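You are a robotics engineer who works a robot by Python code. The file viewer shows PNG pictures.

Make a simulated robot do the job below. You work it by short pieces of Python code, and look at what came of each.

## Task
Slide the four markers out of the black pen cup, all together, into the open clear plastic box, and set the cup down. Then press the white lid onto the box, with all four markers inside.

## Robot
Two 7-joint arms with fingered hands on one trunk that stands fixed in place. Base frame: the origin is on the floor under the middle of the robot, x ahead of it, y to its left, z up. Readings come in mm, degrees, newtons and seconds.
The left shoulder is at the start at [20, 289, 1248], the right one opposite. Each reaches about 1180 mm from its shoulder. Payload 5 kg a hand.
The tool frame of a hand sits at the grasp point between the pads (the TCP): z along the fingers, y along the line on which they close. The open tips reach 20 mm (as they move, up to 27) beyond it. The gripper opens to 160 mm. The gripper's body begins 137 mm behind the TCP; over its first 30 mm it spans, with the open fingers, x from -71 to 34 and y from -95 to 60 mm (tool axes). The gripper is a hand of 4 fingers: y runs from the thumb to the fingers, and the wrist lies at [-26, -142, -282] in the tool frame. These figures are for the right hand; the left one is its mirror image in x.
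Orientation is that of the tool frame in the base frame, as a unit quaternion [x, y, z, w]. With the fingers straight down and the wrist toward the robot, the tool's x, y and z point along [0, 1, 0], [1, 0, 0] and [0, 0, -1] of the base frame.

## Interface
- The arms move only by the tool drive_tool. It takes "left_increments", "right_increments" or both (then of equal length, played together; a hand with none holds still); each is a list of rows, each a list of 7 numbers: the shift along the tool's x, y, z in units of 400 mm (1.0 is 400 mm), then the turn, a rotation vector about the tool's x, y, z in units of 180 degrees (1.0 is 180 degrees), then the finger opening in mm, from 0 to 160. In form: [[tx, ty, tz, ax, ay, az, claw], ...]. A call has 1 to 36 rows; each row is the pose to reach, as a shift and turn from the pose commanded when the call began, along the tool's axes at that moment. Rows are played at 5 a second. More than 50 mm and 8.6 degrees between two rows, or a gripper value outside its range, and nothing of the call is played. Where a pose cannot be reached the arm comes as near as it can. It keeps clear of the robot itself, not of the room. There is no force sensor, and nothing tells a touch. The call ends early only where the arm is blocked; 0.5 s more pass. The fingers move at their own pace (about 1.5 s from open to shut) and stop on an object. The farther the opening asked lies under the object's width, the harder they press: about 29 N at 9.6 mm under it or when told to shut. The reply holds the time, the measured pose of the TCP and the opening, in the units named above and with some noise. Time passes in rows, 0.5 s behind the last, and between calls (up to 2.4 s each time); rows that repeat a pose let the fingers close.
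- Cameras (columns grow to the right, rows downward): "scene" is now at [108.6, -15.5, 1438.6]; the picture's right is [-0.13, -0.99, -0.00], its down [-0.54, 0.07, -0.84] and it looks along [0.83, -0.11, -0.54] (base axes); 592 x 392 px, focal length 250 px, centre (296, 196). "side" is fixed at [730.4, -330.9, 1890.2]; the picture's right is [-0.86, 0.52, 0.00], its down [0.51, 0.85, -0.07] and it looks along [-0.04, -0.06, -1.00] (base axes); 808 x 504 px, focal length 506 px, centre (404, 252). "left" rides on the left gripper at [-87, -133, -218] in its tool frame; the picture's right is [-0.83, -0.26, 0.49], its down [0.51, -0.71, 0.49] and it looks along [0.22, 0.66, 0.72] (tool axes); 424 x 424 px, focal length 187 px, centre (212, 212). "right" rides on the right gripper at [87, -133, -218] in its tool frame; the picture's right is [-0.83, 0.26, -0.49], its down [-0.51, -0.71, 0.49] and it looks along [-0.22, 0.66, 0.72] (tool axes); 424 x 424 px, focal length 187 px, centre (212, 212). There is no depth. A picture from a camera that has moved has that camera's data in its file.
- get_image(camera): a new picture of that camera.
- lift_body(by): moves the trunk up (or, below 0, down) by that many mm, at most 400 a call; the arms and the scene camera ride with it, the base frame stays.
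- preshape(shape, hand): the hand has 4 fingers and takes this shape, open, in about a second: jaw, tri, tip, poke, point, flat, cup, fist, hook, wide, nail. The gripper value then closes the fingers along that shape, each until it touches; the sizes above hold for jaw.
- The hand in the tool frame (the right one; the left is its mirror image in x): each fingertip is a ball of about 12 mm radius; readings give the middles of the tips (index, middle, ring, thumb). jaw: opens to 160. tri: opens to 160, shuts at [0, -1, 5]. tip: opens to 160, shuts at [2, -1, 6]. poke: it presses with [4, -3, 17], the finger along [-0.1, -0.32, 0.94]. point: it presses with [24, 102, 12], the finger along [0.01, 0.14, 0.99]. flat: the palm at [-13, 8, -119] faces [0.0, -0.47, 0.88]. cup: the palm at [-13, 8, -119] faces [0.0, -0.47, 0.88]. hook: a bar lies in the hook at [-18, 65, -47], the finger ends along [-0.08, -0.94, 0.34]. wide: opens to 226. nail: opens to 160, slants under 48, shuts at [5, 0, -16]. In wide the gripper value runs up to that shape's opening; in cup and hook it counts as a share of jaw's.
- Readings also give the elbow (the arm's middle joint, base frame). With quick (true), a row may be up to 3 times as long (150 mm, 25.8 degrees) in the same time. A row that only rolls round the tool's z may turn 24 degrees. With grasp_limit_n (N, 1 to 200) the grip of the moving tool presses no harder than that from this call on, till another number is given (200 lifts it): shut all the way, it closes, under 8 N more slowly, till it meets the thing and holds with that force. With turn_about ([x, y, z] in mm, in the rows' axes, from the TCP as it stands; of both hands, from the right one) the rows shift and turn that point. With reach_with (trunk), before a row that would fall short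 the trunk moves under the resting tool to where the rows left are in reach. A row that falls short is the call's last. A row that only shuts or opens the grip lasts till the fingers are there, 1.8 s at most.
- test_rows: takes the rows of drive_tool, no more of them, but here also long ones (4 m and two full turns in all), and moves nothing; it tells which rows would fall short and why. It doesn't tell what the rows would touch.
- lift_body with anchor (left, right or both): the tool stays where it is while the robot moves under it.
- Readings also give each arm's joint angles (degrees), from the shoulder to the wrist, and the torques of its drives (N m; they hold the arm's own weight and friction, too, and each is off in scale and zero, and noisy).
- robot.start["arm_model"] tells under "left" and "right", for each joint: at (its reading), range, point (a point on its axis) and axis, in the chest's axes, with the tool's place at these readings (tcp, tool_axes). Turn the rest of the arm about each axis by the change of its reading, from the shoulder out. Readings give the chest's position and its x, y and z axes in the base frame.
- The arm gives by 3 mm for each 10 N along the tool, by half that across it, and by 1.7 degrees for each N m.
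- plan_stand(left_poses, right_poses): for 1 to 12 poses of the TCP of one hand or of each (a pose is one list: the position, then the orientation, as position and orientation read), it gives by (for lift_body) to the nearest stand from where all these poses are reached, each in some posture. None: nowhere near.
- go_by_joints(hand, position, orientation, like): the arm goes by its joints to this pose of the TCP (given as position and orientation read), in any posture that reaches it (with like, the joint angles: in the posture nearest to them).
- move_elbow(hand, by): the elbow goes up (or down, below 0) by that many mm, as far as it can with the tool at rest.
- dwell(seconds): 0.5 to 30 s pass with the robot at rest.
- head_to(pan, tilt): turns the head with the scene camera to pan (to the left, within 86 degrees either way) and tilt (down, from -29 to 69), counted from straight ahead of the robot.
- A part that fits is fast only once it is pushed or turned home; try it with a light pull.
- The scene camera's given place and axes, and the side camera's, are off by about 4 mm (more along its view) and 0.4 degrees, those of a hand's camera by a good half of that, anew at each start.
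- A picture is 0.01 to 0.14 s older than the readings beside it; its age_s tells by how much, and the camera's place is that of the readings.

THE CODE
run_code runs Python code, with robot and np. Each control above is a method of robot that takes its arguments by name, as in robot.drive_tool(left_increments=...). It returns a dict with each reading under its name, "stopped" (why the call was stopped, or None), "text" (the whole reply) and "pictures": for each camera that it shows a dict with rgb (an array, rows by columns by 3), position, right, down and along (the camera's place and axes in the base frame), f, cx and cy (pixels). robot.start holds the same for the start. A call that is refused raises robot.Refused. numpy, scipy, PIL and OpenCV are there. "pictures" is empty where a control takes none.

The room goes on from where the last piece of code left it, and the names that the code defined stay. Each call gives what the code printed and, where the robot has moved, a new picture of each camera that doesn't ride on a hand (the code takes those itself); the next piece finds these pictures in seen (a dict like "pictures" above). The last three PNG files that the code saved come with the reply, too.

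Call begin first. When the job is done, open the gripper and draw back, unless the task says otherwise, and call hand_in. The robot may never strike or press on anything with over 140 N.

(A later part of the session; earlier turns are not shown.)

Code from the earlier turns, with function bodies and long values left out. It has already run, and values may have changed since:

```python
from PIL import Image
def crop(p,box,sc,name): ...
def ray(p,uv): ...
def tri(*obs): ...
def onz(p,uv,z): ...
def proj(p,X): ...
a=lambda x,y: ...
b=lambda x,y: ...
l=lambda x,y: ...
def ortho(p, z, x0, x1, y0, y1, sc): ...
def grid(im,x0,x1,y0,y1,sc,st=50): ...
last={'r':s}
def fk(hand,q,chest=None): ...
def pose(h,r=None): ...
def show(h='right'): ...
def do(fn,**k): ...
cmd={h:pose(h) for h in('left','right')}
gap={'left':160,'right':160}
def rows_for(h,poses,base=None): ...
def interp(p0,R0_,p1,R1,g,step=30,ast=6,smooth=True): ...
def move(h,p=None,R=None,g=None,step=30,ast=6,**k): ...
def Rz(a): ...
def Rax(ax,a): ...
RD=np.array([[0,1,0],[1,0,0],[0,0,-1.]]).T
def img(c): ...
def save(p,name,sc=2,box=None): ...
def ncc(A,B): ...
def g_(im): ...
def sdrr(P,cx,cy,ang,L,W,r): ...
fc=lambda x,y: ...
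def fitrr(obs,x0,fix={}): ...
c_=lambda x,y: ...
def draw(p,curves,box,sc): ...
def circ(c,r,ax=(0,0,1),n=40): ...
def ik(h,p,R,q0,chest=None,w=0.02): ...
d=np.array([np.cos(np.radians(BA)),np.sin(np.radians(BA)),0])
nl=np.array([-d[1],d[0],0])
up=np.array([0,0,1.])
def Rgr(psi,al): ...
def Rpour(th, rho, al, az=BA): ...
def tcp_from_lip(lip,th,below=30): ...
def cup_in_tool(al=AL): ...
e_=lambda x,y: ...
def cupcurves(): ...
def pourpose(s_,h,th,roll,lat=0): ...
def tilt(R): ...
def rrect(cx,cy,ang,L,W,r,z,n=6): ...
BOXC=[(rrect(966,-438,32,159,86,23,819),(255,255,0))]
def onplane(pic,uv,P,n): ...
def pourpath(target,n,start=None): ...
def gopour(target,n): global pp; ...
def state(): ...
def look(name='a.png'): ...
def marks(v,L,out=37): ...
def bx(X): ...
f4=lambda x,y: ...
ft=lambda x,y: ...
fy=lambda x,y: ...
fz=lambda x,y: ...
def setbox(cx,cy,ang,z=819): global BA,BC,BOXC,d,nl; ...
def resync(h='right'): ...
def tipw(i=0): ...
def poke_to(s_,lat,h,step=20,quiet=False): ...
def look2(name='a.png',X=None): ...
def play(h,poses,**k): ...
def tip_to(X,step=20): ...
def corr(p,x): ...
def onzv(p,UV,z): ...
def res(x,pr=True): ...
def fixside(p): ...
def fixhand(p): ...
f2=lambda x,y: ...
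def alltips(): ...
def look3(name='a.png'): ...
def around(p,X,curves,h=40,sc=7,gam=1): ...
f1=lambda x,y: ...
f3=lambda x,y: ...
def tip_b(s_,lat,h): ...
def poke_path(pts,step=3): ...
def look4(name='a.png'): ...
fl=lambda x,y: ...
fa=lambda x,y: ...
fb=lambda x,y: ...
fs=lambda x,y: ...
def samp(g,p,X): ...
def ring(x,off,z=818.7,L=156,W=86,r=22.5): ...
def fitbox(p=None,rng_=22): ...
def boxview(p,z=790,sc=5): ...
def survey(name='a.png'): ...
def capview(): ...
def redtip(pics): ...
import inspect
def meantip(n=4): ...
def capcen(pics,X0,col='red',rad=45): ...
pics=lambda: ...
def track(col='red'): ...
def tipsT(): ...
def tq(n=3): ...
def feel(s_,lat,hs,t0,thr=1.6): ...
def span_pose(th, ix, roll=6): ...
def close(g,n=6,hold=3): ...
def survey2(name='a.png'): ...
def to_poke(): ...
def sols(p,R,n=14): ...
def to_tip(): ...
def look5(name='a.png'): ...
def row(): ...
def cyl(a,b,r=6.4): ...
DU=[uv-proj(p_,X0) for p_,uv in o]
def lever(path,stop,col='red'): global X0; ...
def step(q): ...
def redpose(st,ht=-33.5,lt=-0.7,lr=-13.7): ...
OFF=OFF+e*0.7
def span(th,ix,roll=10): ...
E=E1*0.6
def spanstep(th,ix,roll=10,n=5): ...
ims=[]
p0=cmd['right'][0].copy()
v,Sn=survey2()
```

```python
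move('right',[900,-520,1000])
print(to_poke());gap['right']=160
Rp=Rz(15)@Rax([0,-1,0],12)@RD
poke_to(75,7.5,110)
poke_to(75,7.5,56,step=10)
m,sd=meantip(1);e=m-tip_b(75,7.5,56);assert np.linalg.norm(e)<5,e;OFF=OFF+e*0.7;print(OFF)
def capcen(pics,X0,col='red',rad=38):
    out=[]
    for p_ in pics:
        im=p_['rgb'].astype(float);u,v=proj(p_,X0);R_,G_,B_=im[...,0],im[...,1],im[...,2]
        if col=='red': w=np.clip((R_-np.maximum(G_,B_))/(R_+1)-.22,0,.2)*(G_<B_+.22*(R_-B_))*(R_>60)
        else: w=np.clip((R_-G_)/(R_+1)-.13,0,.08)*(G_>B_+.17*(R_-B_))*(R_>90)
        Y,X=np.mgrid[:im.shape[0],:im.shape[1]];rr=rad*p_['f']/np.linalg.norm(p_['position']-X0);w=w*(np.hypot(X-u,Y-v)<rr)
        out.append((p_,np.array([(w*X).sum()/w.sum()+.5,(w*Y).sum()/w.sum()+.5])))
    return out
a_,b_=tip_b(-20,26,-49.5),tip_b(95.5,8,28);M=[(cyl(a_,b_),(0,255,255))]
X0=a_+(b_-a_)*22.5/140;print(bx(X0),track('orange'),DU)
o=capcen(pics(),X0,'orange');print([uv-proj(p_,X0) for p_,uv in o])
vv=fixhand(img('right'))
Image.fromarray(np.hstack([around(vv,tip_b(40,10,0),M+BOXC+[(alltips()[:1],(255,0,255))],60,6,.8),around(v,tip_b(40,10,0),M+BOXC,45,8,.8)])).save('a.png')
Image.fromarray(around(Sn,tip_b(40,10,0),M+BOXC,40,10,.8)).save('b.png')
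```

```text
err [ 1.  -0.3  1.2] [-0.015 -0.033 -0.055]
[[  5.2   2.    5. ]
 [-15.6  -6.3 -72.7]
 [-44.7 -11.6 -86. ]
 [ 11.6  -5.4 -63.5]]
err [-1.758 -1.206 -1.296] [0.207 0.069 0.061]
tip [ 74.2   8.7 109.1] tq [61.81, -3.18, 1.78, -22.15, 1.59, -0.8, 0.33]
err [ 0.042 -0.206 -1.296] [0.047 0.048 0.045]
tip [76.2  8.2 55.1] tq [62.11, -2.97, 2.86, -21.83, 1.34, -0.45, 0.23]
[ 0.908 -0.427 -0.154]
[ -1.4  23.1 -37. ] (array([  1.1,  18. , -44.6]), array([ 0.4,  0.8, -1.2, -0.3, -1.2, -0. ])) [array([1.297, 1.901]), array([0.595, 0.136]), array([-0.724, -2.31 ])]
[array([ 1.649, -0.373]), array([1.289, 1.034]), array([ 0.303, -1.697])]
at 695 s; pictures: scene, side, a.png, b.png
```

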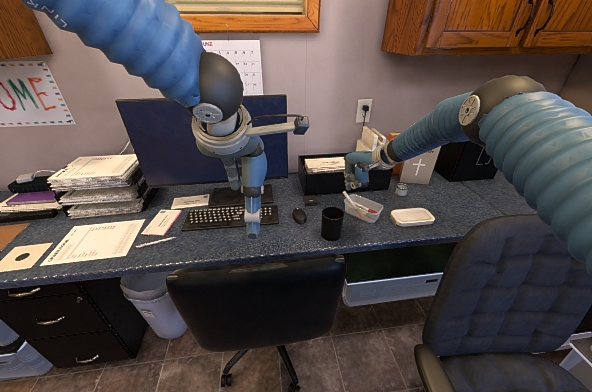

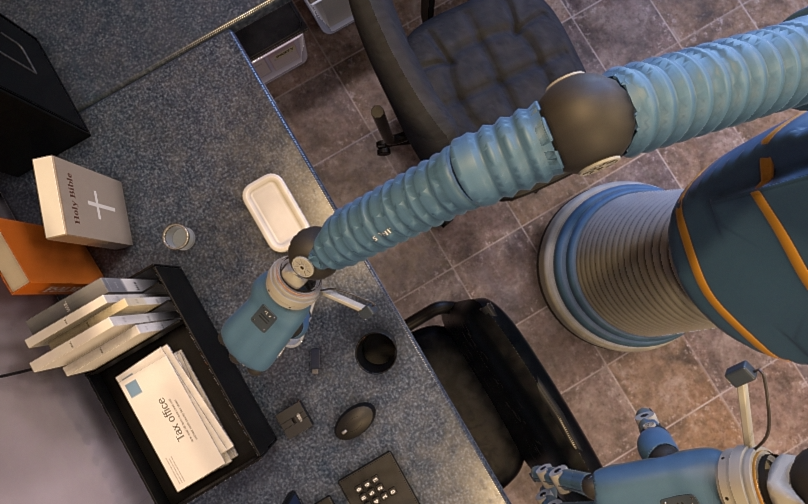

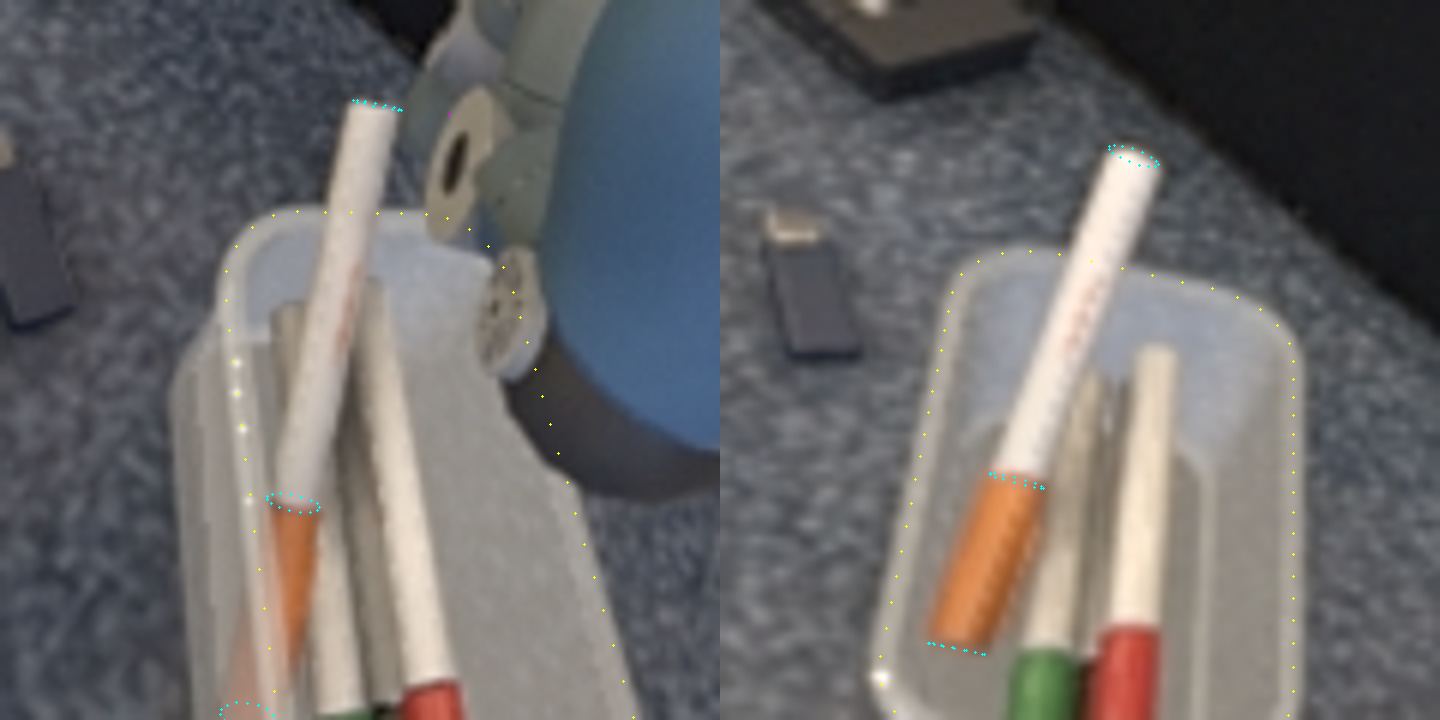

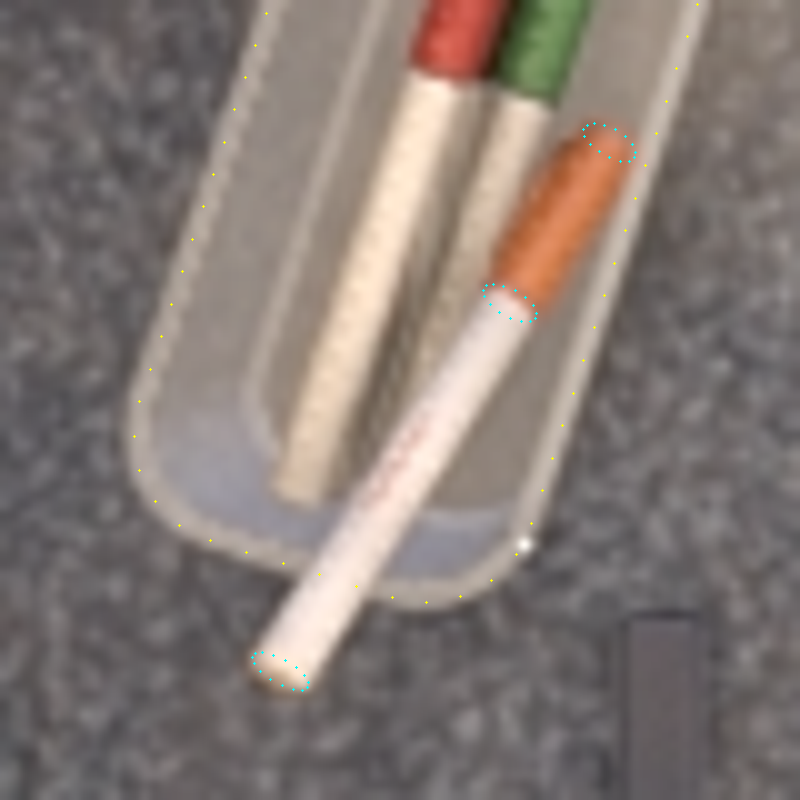

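```python
DU=[uv-proj(p_,X0) for p_,uv in o]
def step(q,col='orange'):
    poke_path([q],3);c=track(col)[0];print('   ',np.round(q,1),'cap',c);return c
for q in [(72,7.5,44),(72.3,7.5,41),(73,7.5,39),(74,7.5,37.5),(75,7.5,36.2),(76.2,7.5,35.1),(77.3,7.5,34.2)]:
    c=step(q)
    if c[2]>-22 or c[0]<-16: break
v=look4('a.png')
```

```text
tip [71.7  6.1 43.1] tq [62.19, -1.88, 3.19, -21.96, 1.49, -0.33, 0.28]
    [72.   7.5 44. ] cap [ -1.5  20.1 -40.3]
tip [72.7  5.4 40.1] tq [61.6, -3.09, 2.82, -22.16, 1.31, -0.15, 0.36]
    [72.3  7.5 41. ] cap [ -1.3  20.6 -39.7]
tip [72.4  6.9 37. ] tq [62.33, -2.4, 3.69, -21.89, 1.4, -0.36, 0.36]
    [73.   7.5 39. ] cap [ -1.4  22.5 -37.9]
tip [75.3  7.8 37.6] tq [62.34, -2.35, 4.1, -21.38, 1.46, -0.36, 0.22]
    [74.   7.5 37.5] cap [ -2.2  24.4 -35.8]
tip [74.2  7.  36.2] tq [61.82, -2.28, 3.5, -21.97, 1.46, -0.35, 0.31]
    [75.   7.5 36.2] cap [ -2.2  24.5 -35.9]
tip [74.9  8.1 33.1] tq [63.02, -1.81, 3.81, -21.6, 1.44, -0.4, 0.22]
    [76.2  7.5 35.1] cap [ -2.4  22.2 -35.8]
tip [75.9  8.  32.6] tq [62.66, -1.59, 3.27, -21.09, 1.34, -0.4, 0.36]
    [77.3  7.5 34.2] cap [ -5.4  25.  -34.7]
at 702 s; pictures: scene, side, a.png
```

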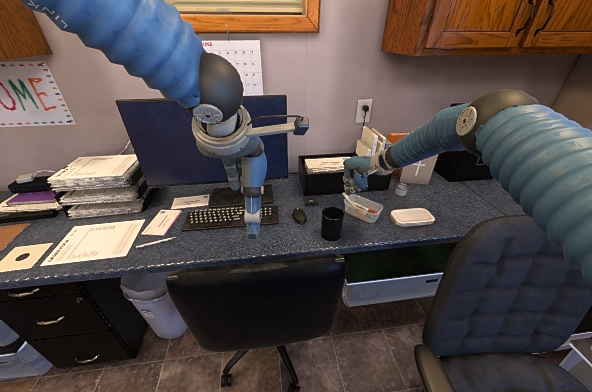

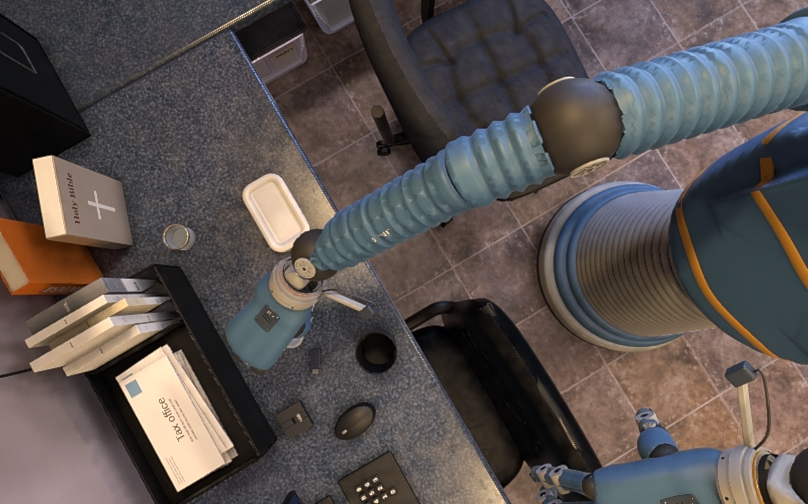

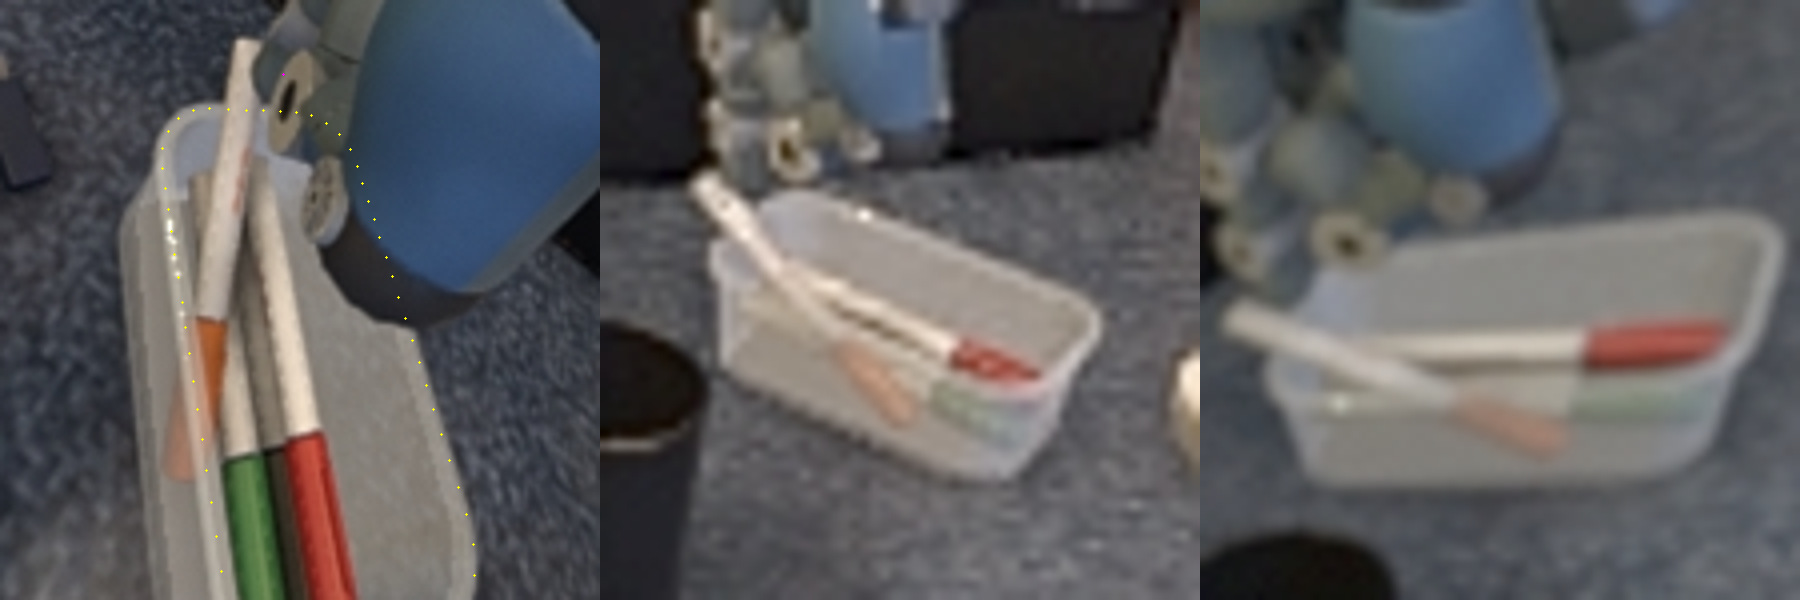

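```python
for q in [(78.3,8.5,33.5),(79.3,9.5,32.8),(80.3,10.5,32.2),(81,11.5,31.8)]:
    c=step(q)
    if c[2]>-21 or c[0]<-18 or c[1]<9: break
v=look4('a.png')
```

```text
tip [76.6  8.1 33.2] tq [62.62, -2.54, 3.44, -22.15, 1.34, -0.41, 0.22]
    [78.3  8.5 33.5] cap [ -8.7  18.  -19.3]
at 707 s; pictures: scene, side, a.png
```

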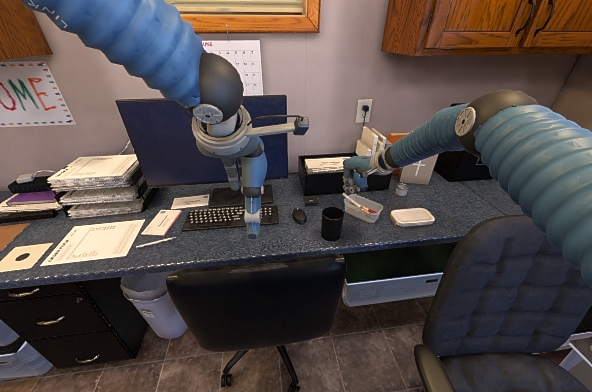

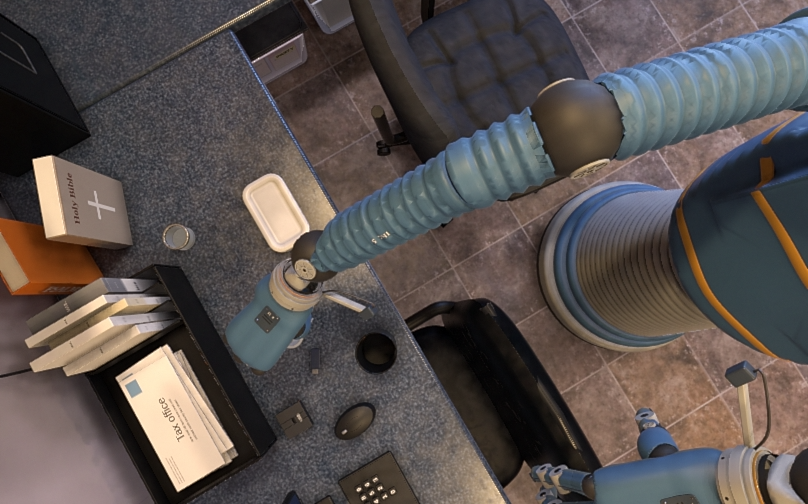

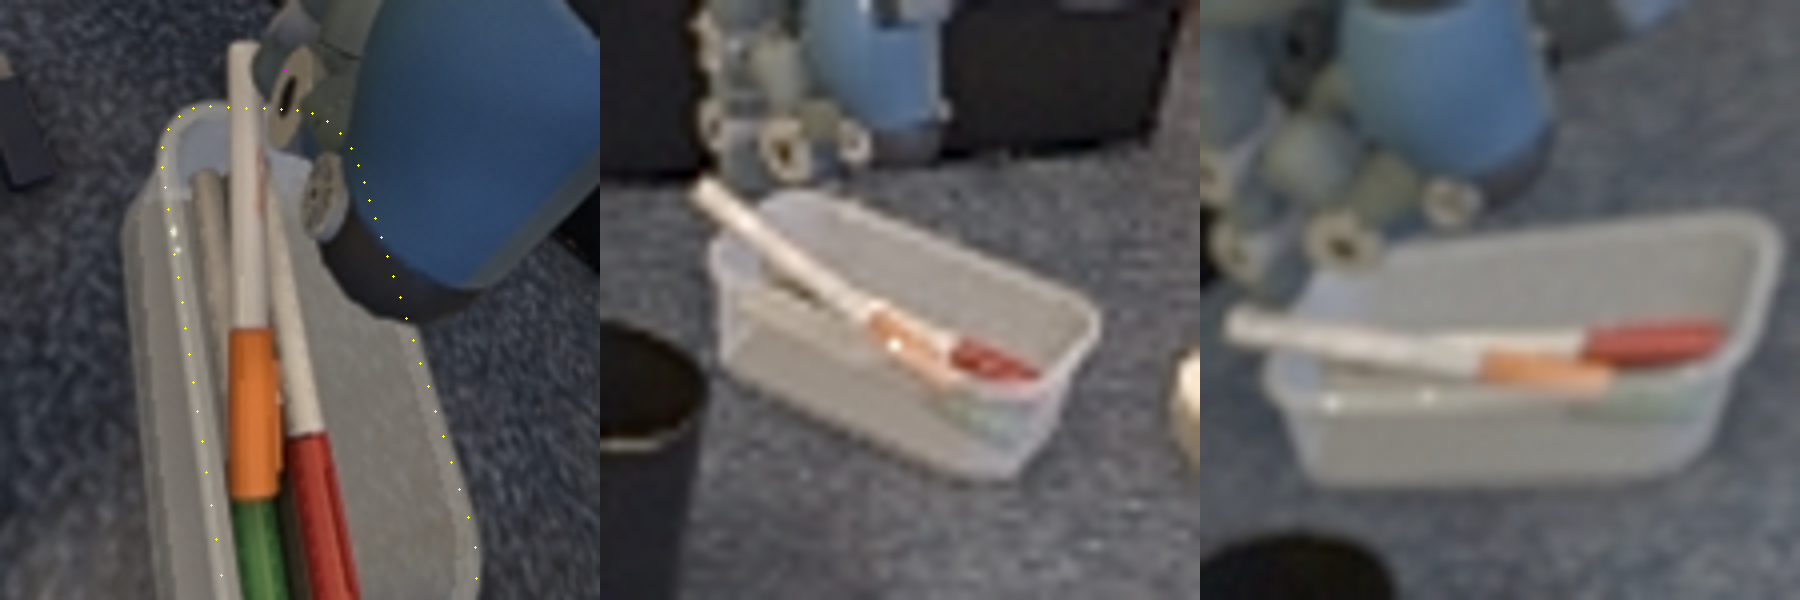

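```python
DU=[np.array([1.297,1.901]),np.array([0.595,0.136]),np.array([-0.724,-2.31])]
X0=tip_b(-10,9,-22);c=track('orange');print(c);c=c[0]
lat=8.5;hh=33.5
for k in range(7):
    if c[1]<6.0: break
    lat+=min(1.3,(c[1]-4.5)/4);hh-=0.3 if c[2]<-22 else 0
    c=step((78.3,lat,hh))
v=look4('a.png')
```

```text
(array([-17.3,   6.5, -29.1]), array([ 0.5,  0.4, -0.2,  0.5, -1.8, -0.3]))
tip [76.8  8.4 33.4] tq [62.58, -1.4, 3.48, -21.43, 1.34, -0.39, 0.29]
    [78.3  9.  33.2] cap [-18.7   5.8 -29.7]
at 711 s; pictures: scene, side, a.png
```

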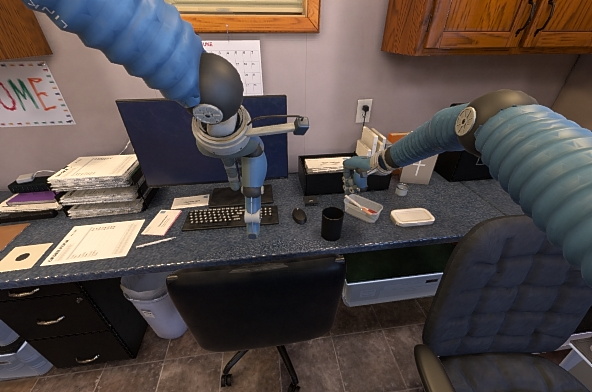

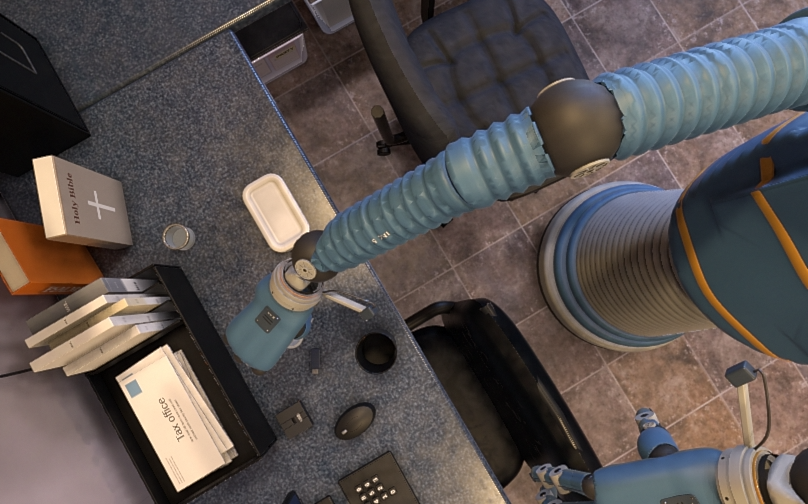

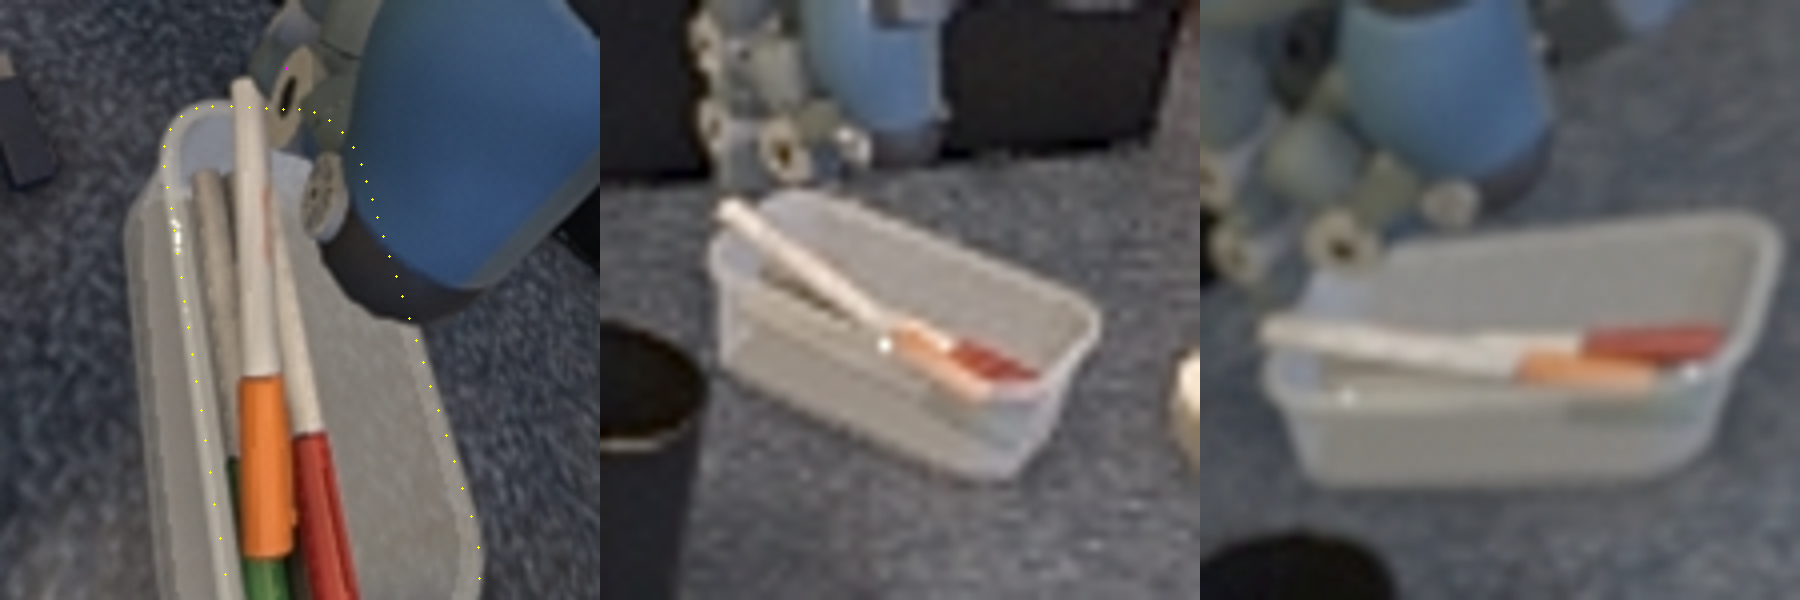

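```python
poke_path([(78,9,55)],6)
poke_to(60,0,100)
v0=fixhand(img('right'))
v,Sn=survey('a.png')
Image.fromarray(np.hstack([around(v0,tip_b(0,0,-20),BOXC,70,6,.8),around(v,tip_b(0,0,-20),BOXC,52.5,8,.8)])).save('b.png')
```

```text
tip [77.3  9.9 55.8] tq [61.42, -3.14, 1.95, -22.61, 1.26, -0.4, 0.27]
err [-0.054 -0.402  0.015] [ 0.298 -0.     0.069]
tip [ 58.4   0.3 100.3] tq [60.06, -4.68, 3.21, -22.86, 1.35, -0.52, 0.3]
err [ 0.1  0.5 -1.2] [ 0.298 -0.     0.069]
box [ 948.791 -419.571   41.533] score 64.8 from start 25.9
at 717 s; pictures: scene, side, a.png, b.png
```

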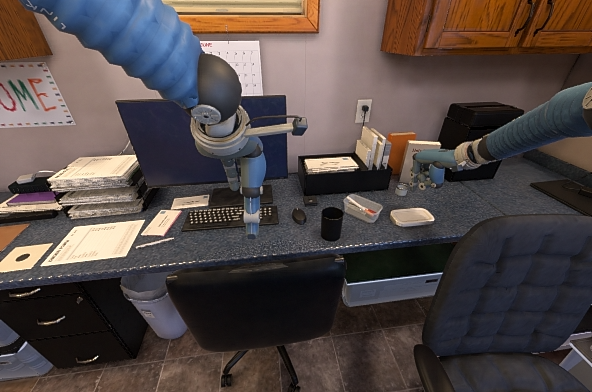

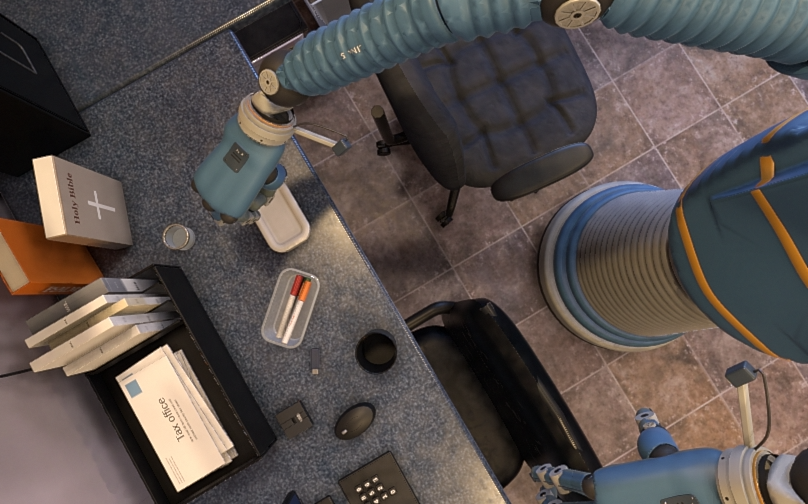

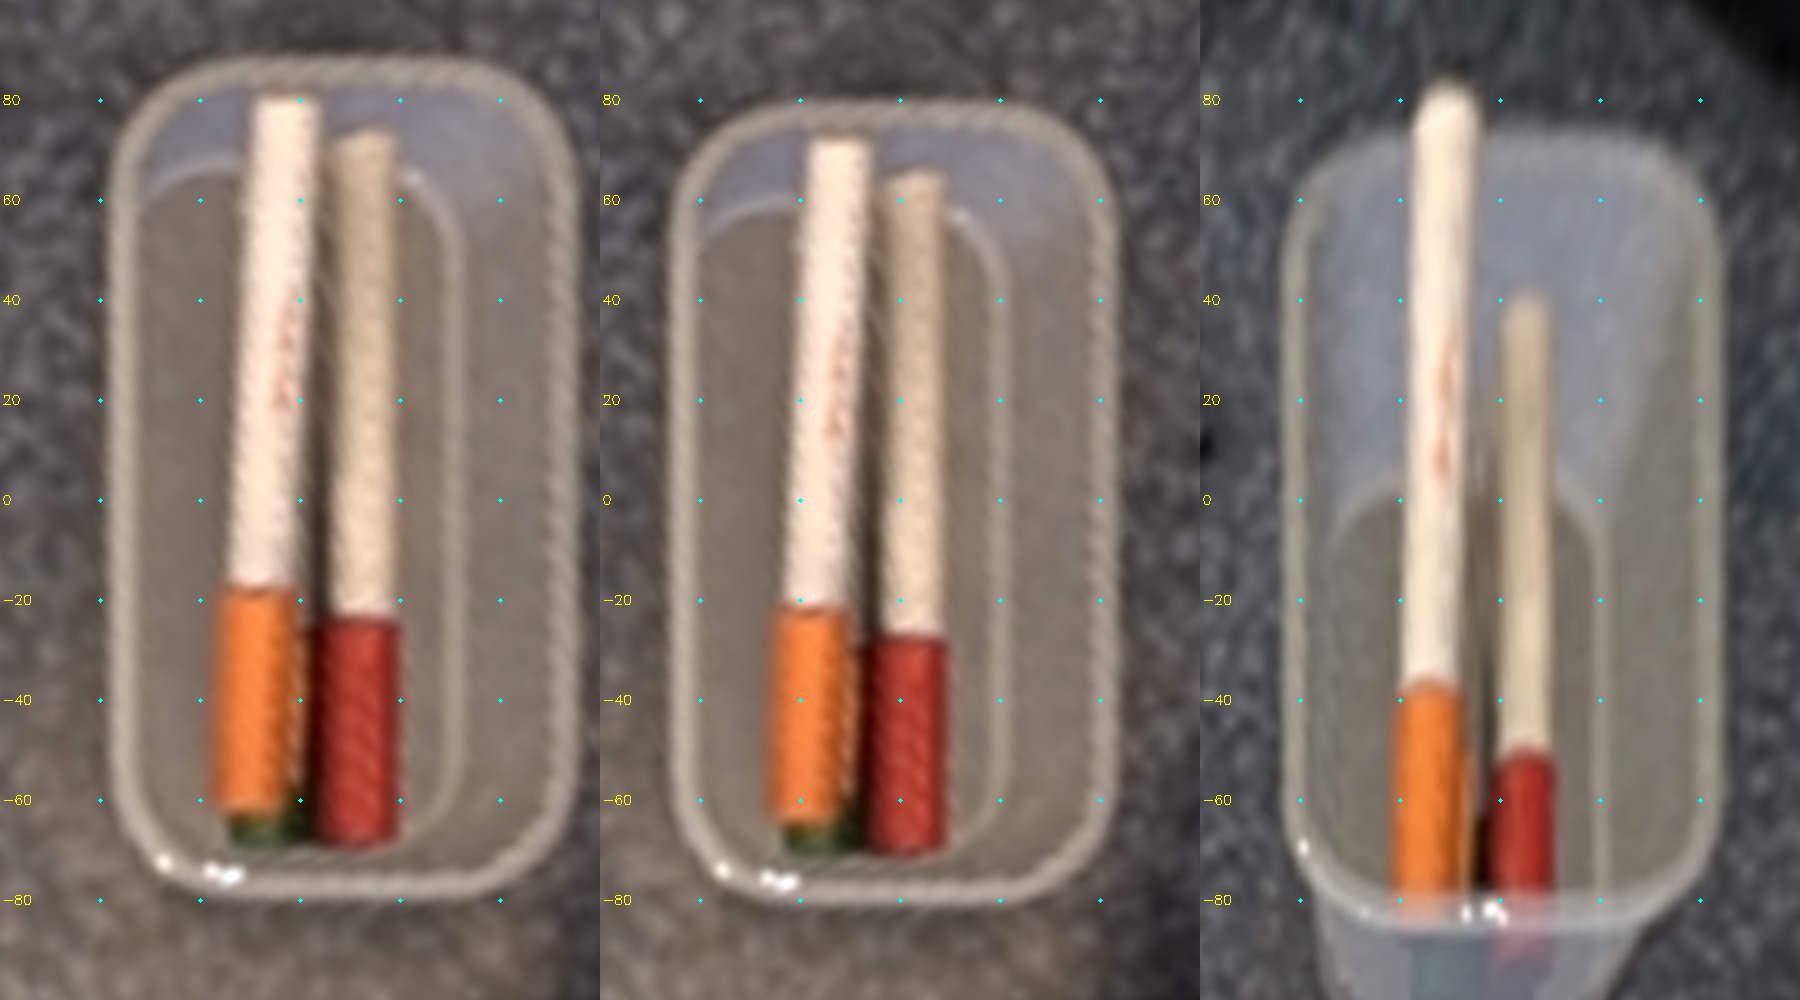

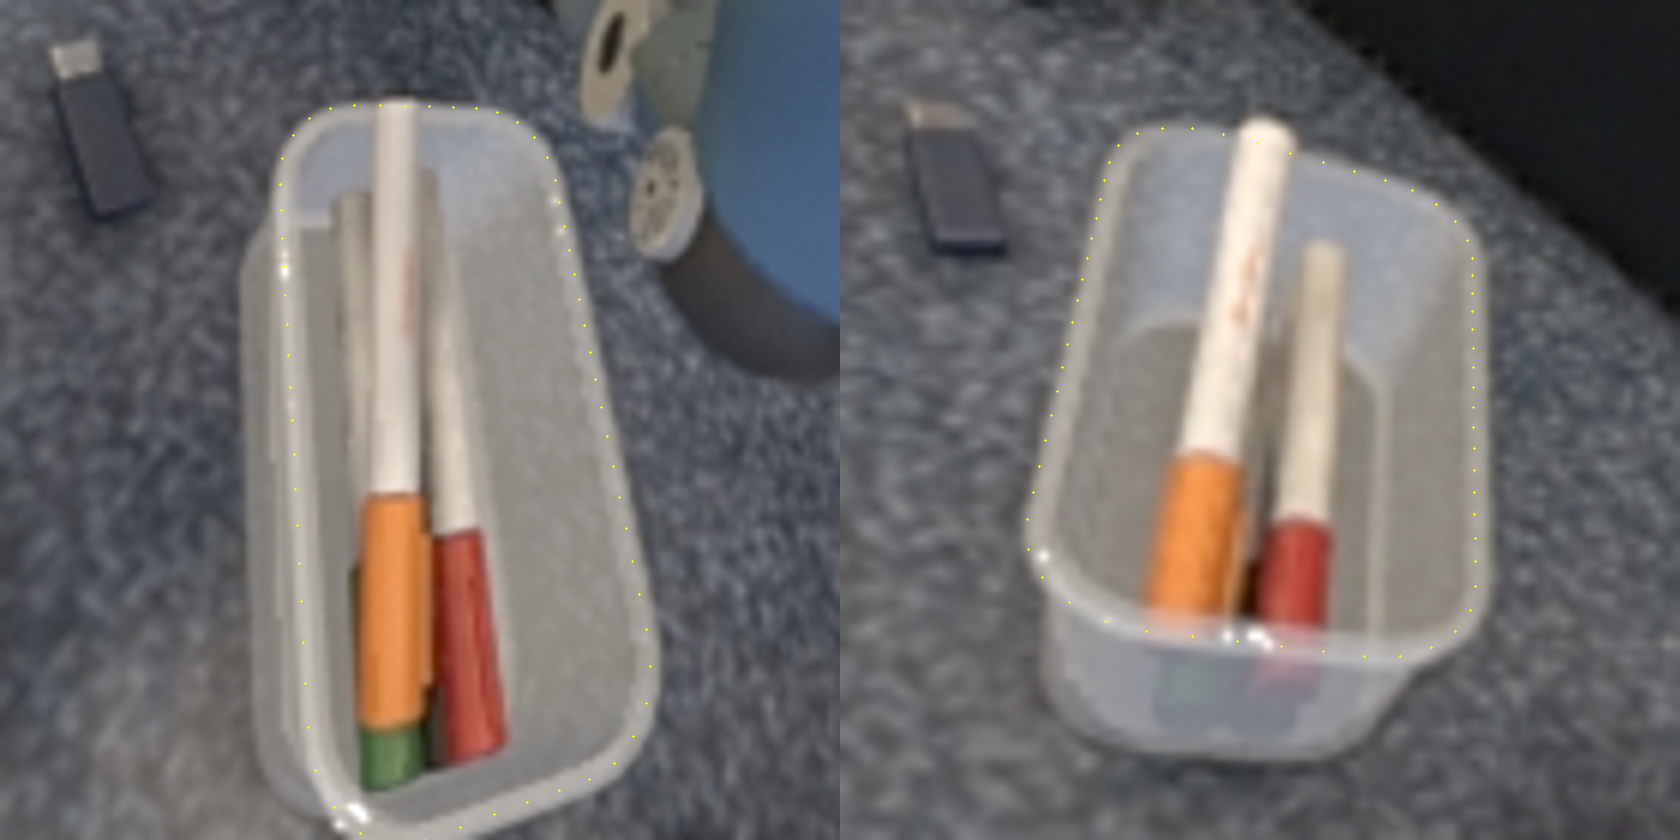

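```python
Rp=Rz(12)@Rax([0,-1,0],18)@RD
poke_to(90,12.5,70,step=40)
poke_to(90,12.5,40,step=15)
e=tipw()-tip_b(90,12.5,40);assert np.linalg.norm(e)<5,e;OFF=OFF+e*0.7
v1=fixhand(img('right'))
poke_path([(89,12.5,21)],5)
poke_path([(78,12.5,18.5)],2)
v=look4('a.png')
Image.fromarray(np.hstack([around(p_,tip_b(10,0,-20),BOXC,85,4,.8) for p_ in (v1,v)])).save('b.png')
```

```text
err [ 2.232 -2.111 -0.114] [-0.01   0.16   0.412]
tip [88.9 10.  70. ] tq [60.08, -3.02, 9.91, -19.86, 0.5, 1.2, 0.39]
err [-0.168 -0.211 -0.314] [0.149 0.176 0.438]
tip [88.4 13.  39.9] tq [59.97, -2.38, 11.61, -18.56, 0.39, 1.46, 0.28]
tip [88.1 13.6 19.8] tq [60.52, -1.38, 12.57, -17.51, 0.24, 1.65, 0.32]
tip [78.2 10.9 17.4] tq [59.92, -1.94, 13.47, -17.2, 0.29, 1.99, 0.34]
at 725 s; pictures: scene, side, a.png, b.png
```

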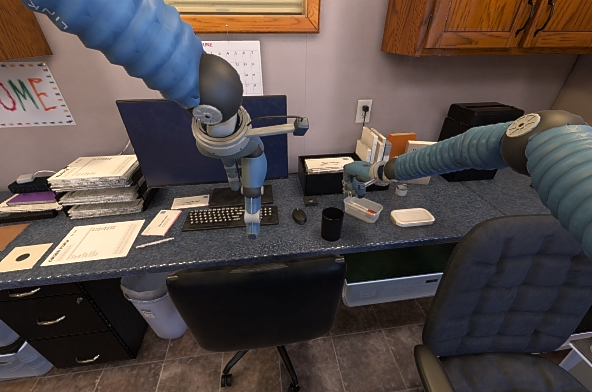

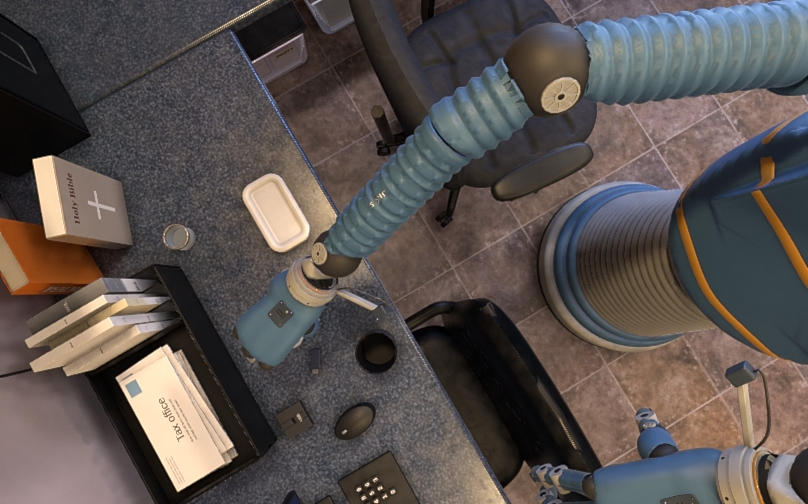

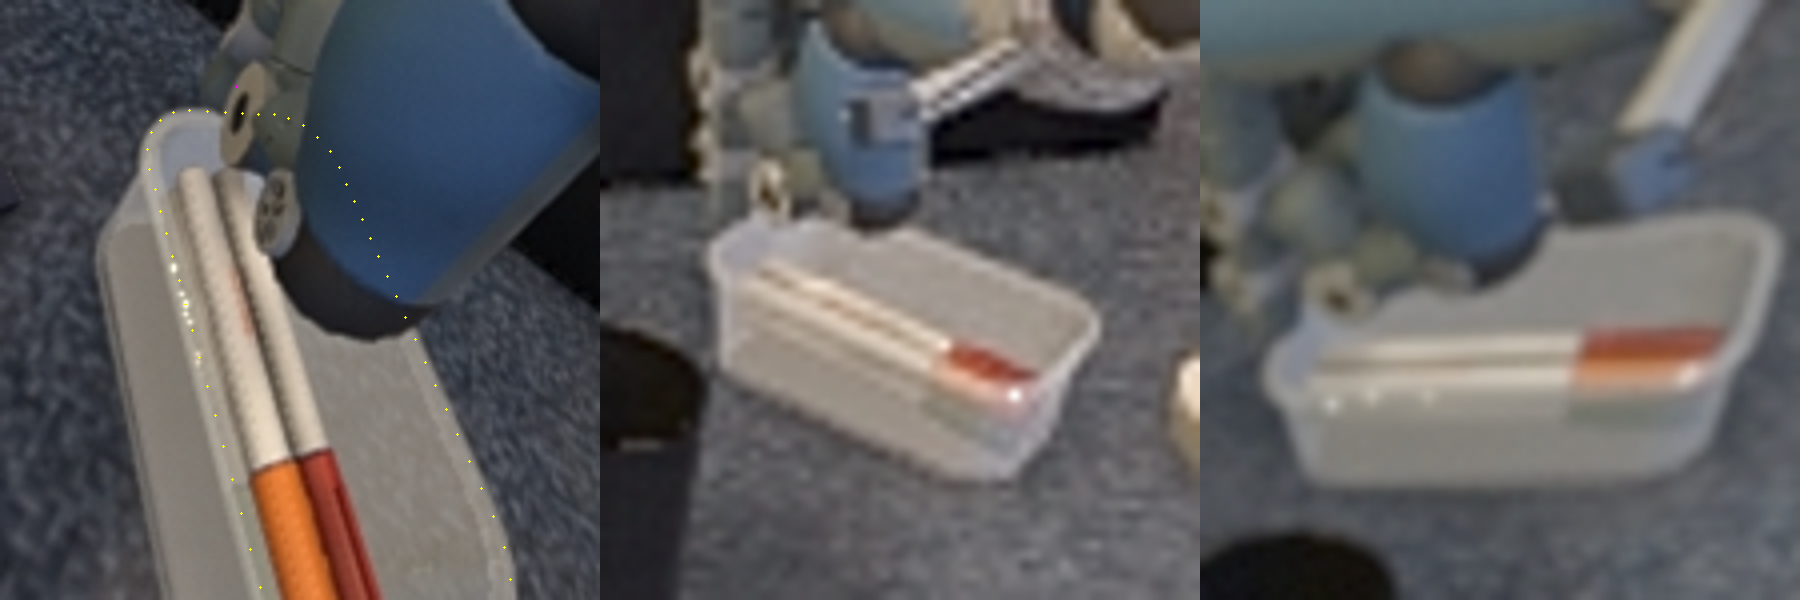

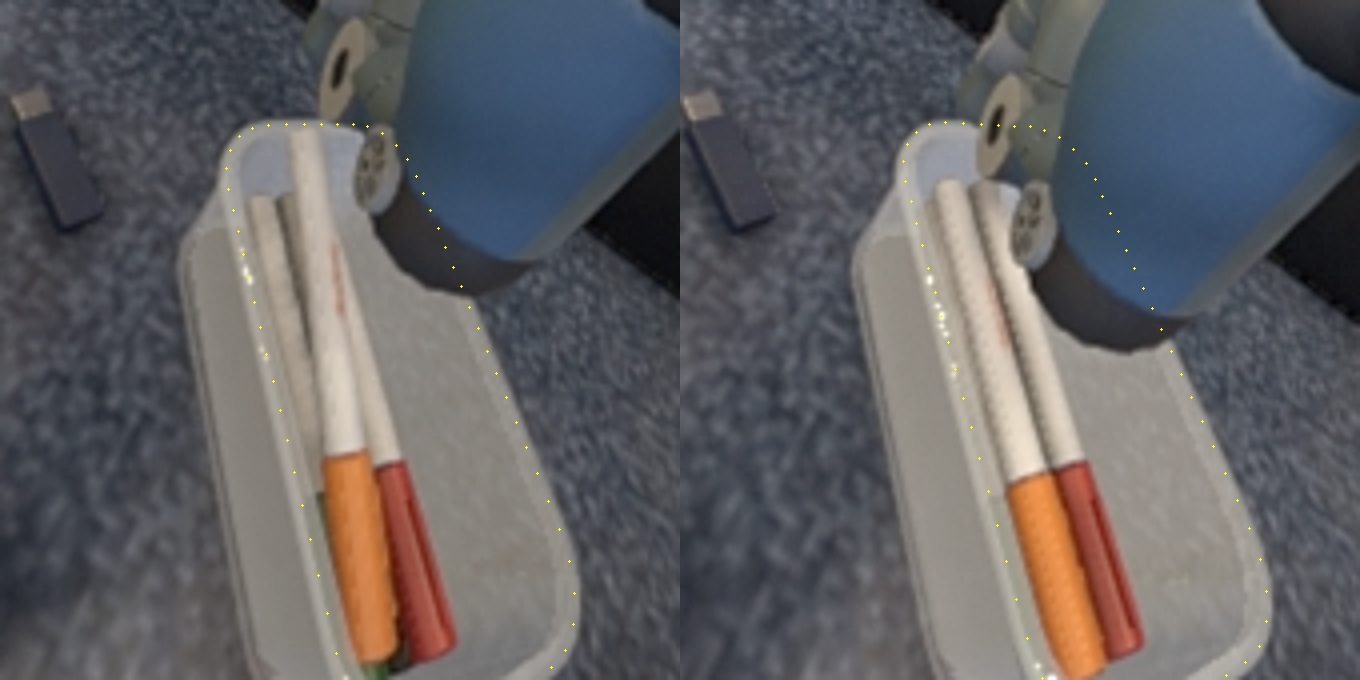

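```python
def chair(q=None):
    q=last['r']['right_joint angles'] if q is None else q
    P=fk('right',q)[2];pts=np.vstack([np.linspace(P[1],P[3],20),np.linspace(P[3],P[5],20)])
    dd=np.c_[np.maximum(0,np.maximum(480-pts[:,0],pts[:,0]-590)),np.maximum(0,pts[:,1]+430),np.maximum(0,pts[:,2]-1050)]
    return round(np.linalg.norm(dd,axis=1).min()-55)
print(chair(),last['r']['right_elbow'])
poke_path([(80,12,50)],8)
poke_to(50,0,105)
Rp=Rz(15)@Rax([0,-1,0],12)@RD
v,Sn=survey('a.png');print(chair(),last['r']['right_elbow'],last['r']['right_joint angles'])
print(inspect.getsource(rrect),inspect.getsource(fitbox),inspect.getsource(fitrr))
```

```text
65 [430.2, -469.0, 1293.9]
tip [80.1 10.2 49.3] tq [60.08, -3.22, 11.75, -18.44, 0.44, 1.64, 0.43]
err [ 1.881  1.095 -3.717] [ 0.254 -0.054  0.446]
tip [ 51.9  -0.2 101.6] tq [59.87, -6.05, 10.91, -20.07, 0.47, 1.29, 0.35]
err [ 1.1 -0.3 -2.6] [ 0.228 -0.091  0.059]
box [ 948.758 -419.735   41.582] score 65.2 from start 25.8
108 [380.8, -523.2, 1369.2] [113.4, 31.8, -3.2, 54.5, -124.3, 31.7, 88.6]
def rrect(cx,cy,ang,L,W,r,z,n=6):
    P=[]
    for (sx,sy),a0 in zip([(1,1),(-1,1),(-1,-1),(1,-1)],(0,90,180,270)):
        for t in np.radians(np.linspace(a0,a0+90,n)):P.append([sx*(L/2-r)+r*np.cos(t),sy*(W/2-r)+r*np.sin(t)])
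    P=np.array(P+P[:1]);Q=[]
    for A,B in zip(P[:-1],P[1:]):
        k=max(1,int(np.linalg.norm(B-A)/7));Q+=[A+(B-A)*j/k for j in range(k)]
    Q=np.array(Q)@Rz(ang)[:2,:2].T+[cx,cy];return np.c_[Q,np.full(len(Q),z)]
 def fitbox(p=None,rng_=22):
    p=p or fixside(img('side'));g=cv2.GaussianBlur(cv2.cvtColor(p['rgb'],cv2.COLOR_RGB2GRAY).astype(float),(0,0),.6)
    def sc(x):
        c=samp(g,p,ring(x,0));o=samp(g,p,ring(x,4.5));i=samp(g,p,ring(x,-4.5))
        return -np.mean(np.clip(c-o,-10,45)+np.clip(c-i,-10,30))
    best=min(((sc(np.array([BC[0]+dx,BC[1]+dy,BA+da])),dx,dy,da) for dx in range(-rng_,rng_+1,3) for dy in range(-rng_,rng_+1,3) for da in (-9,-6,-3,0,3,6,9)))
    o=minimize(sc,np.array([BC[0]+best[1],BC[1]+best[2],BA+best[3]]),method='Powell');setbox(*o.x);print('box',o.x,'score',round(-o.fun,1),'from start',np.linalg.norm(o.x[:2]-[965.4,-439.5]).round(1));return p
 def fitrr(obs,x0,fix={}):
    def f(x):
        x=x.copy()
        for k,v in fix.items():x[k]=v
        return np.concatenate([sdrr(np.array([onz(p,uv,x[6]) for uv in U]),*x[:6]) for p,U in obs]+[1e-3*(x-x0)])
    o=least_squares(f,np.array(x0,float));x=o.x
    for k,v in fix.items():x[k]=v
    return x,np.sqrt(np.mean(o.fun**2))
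at 731 s; pictures: scene, side, a.png
```

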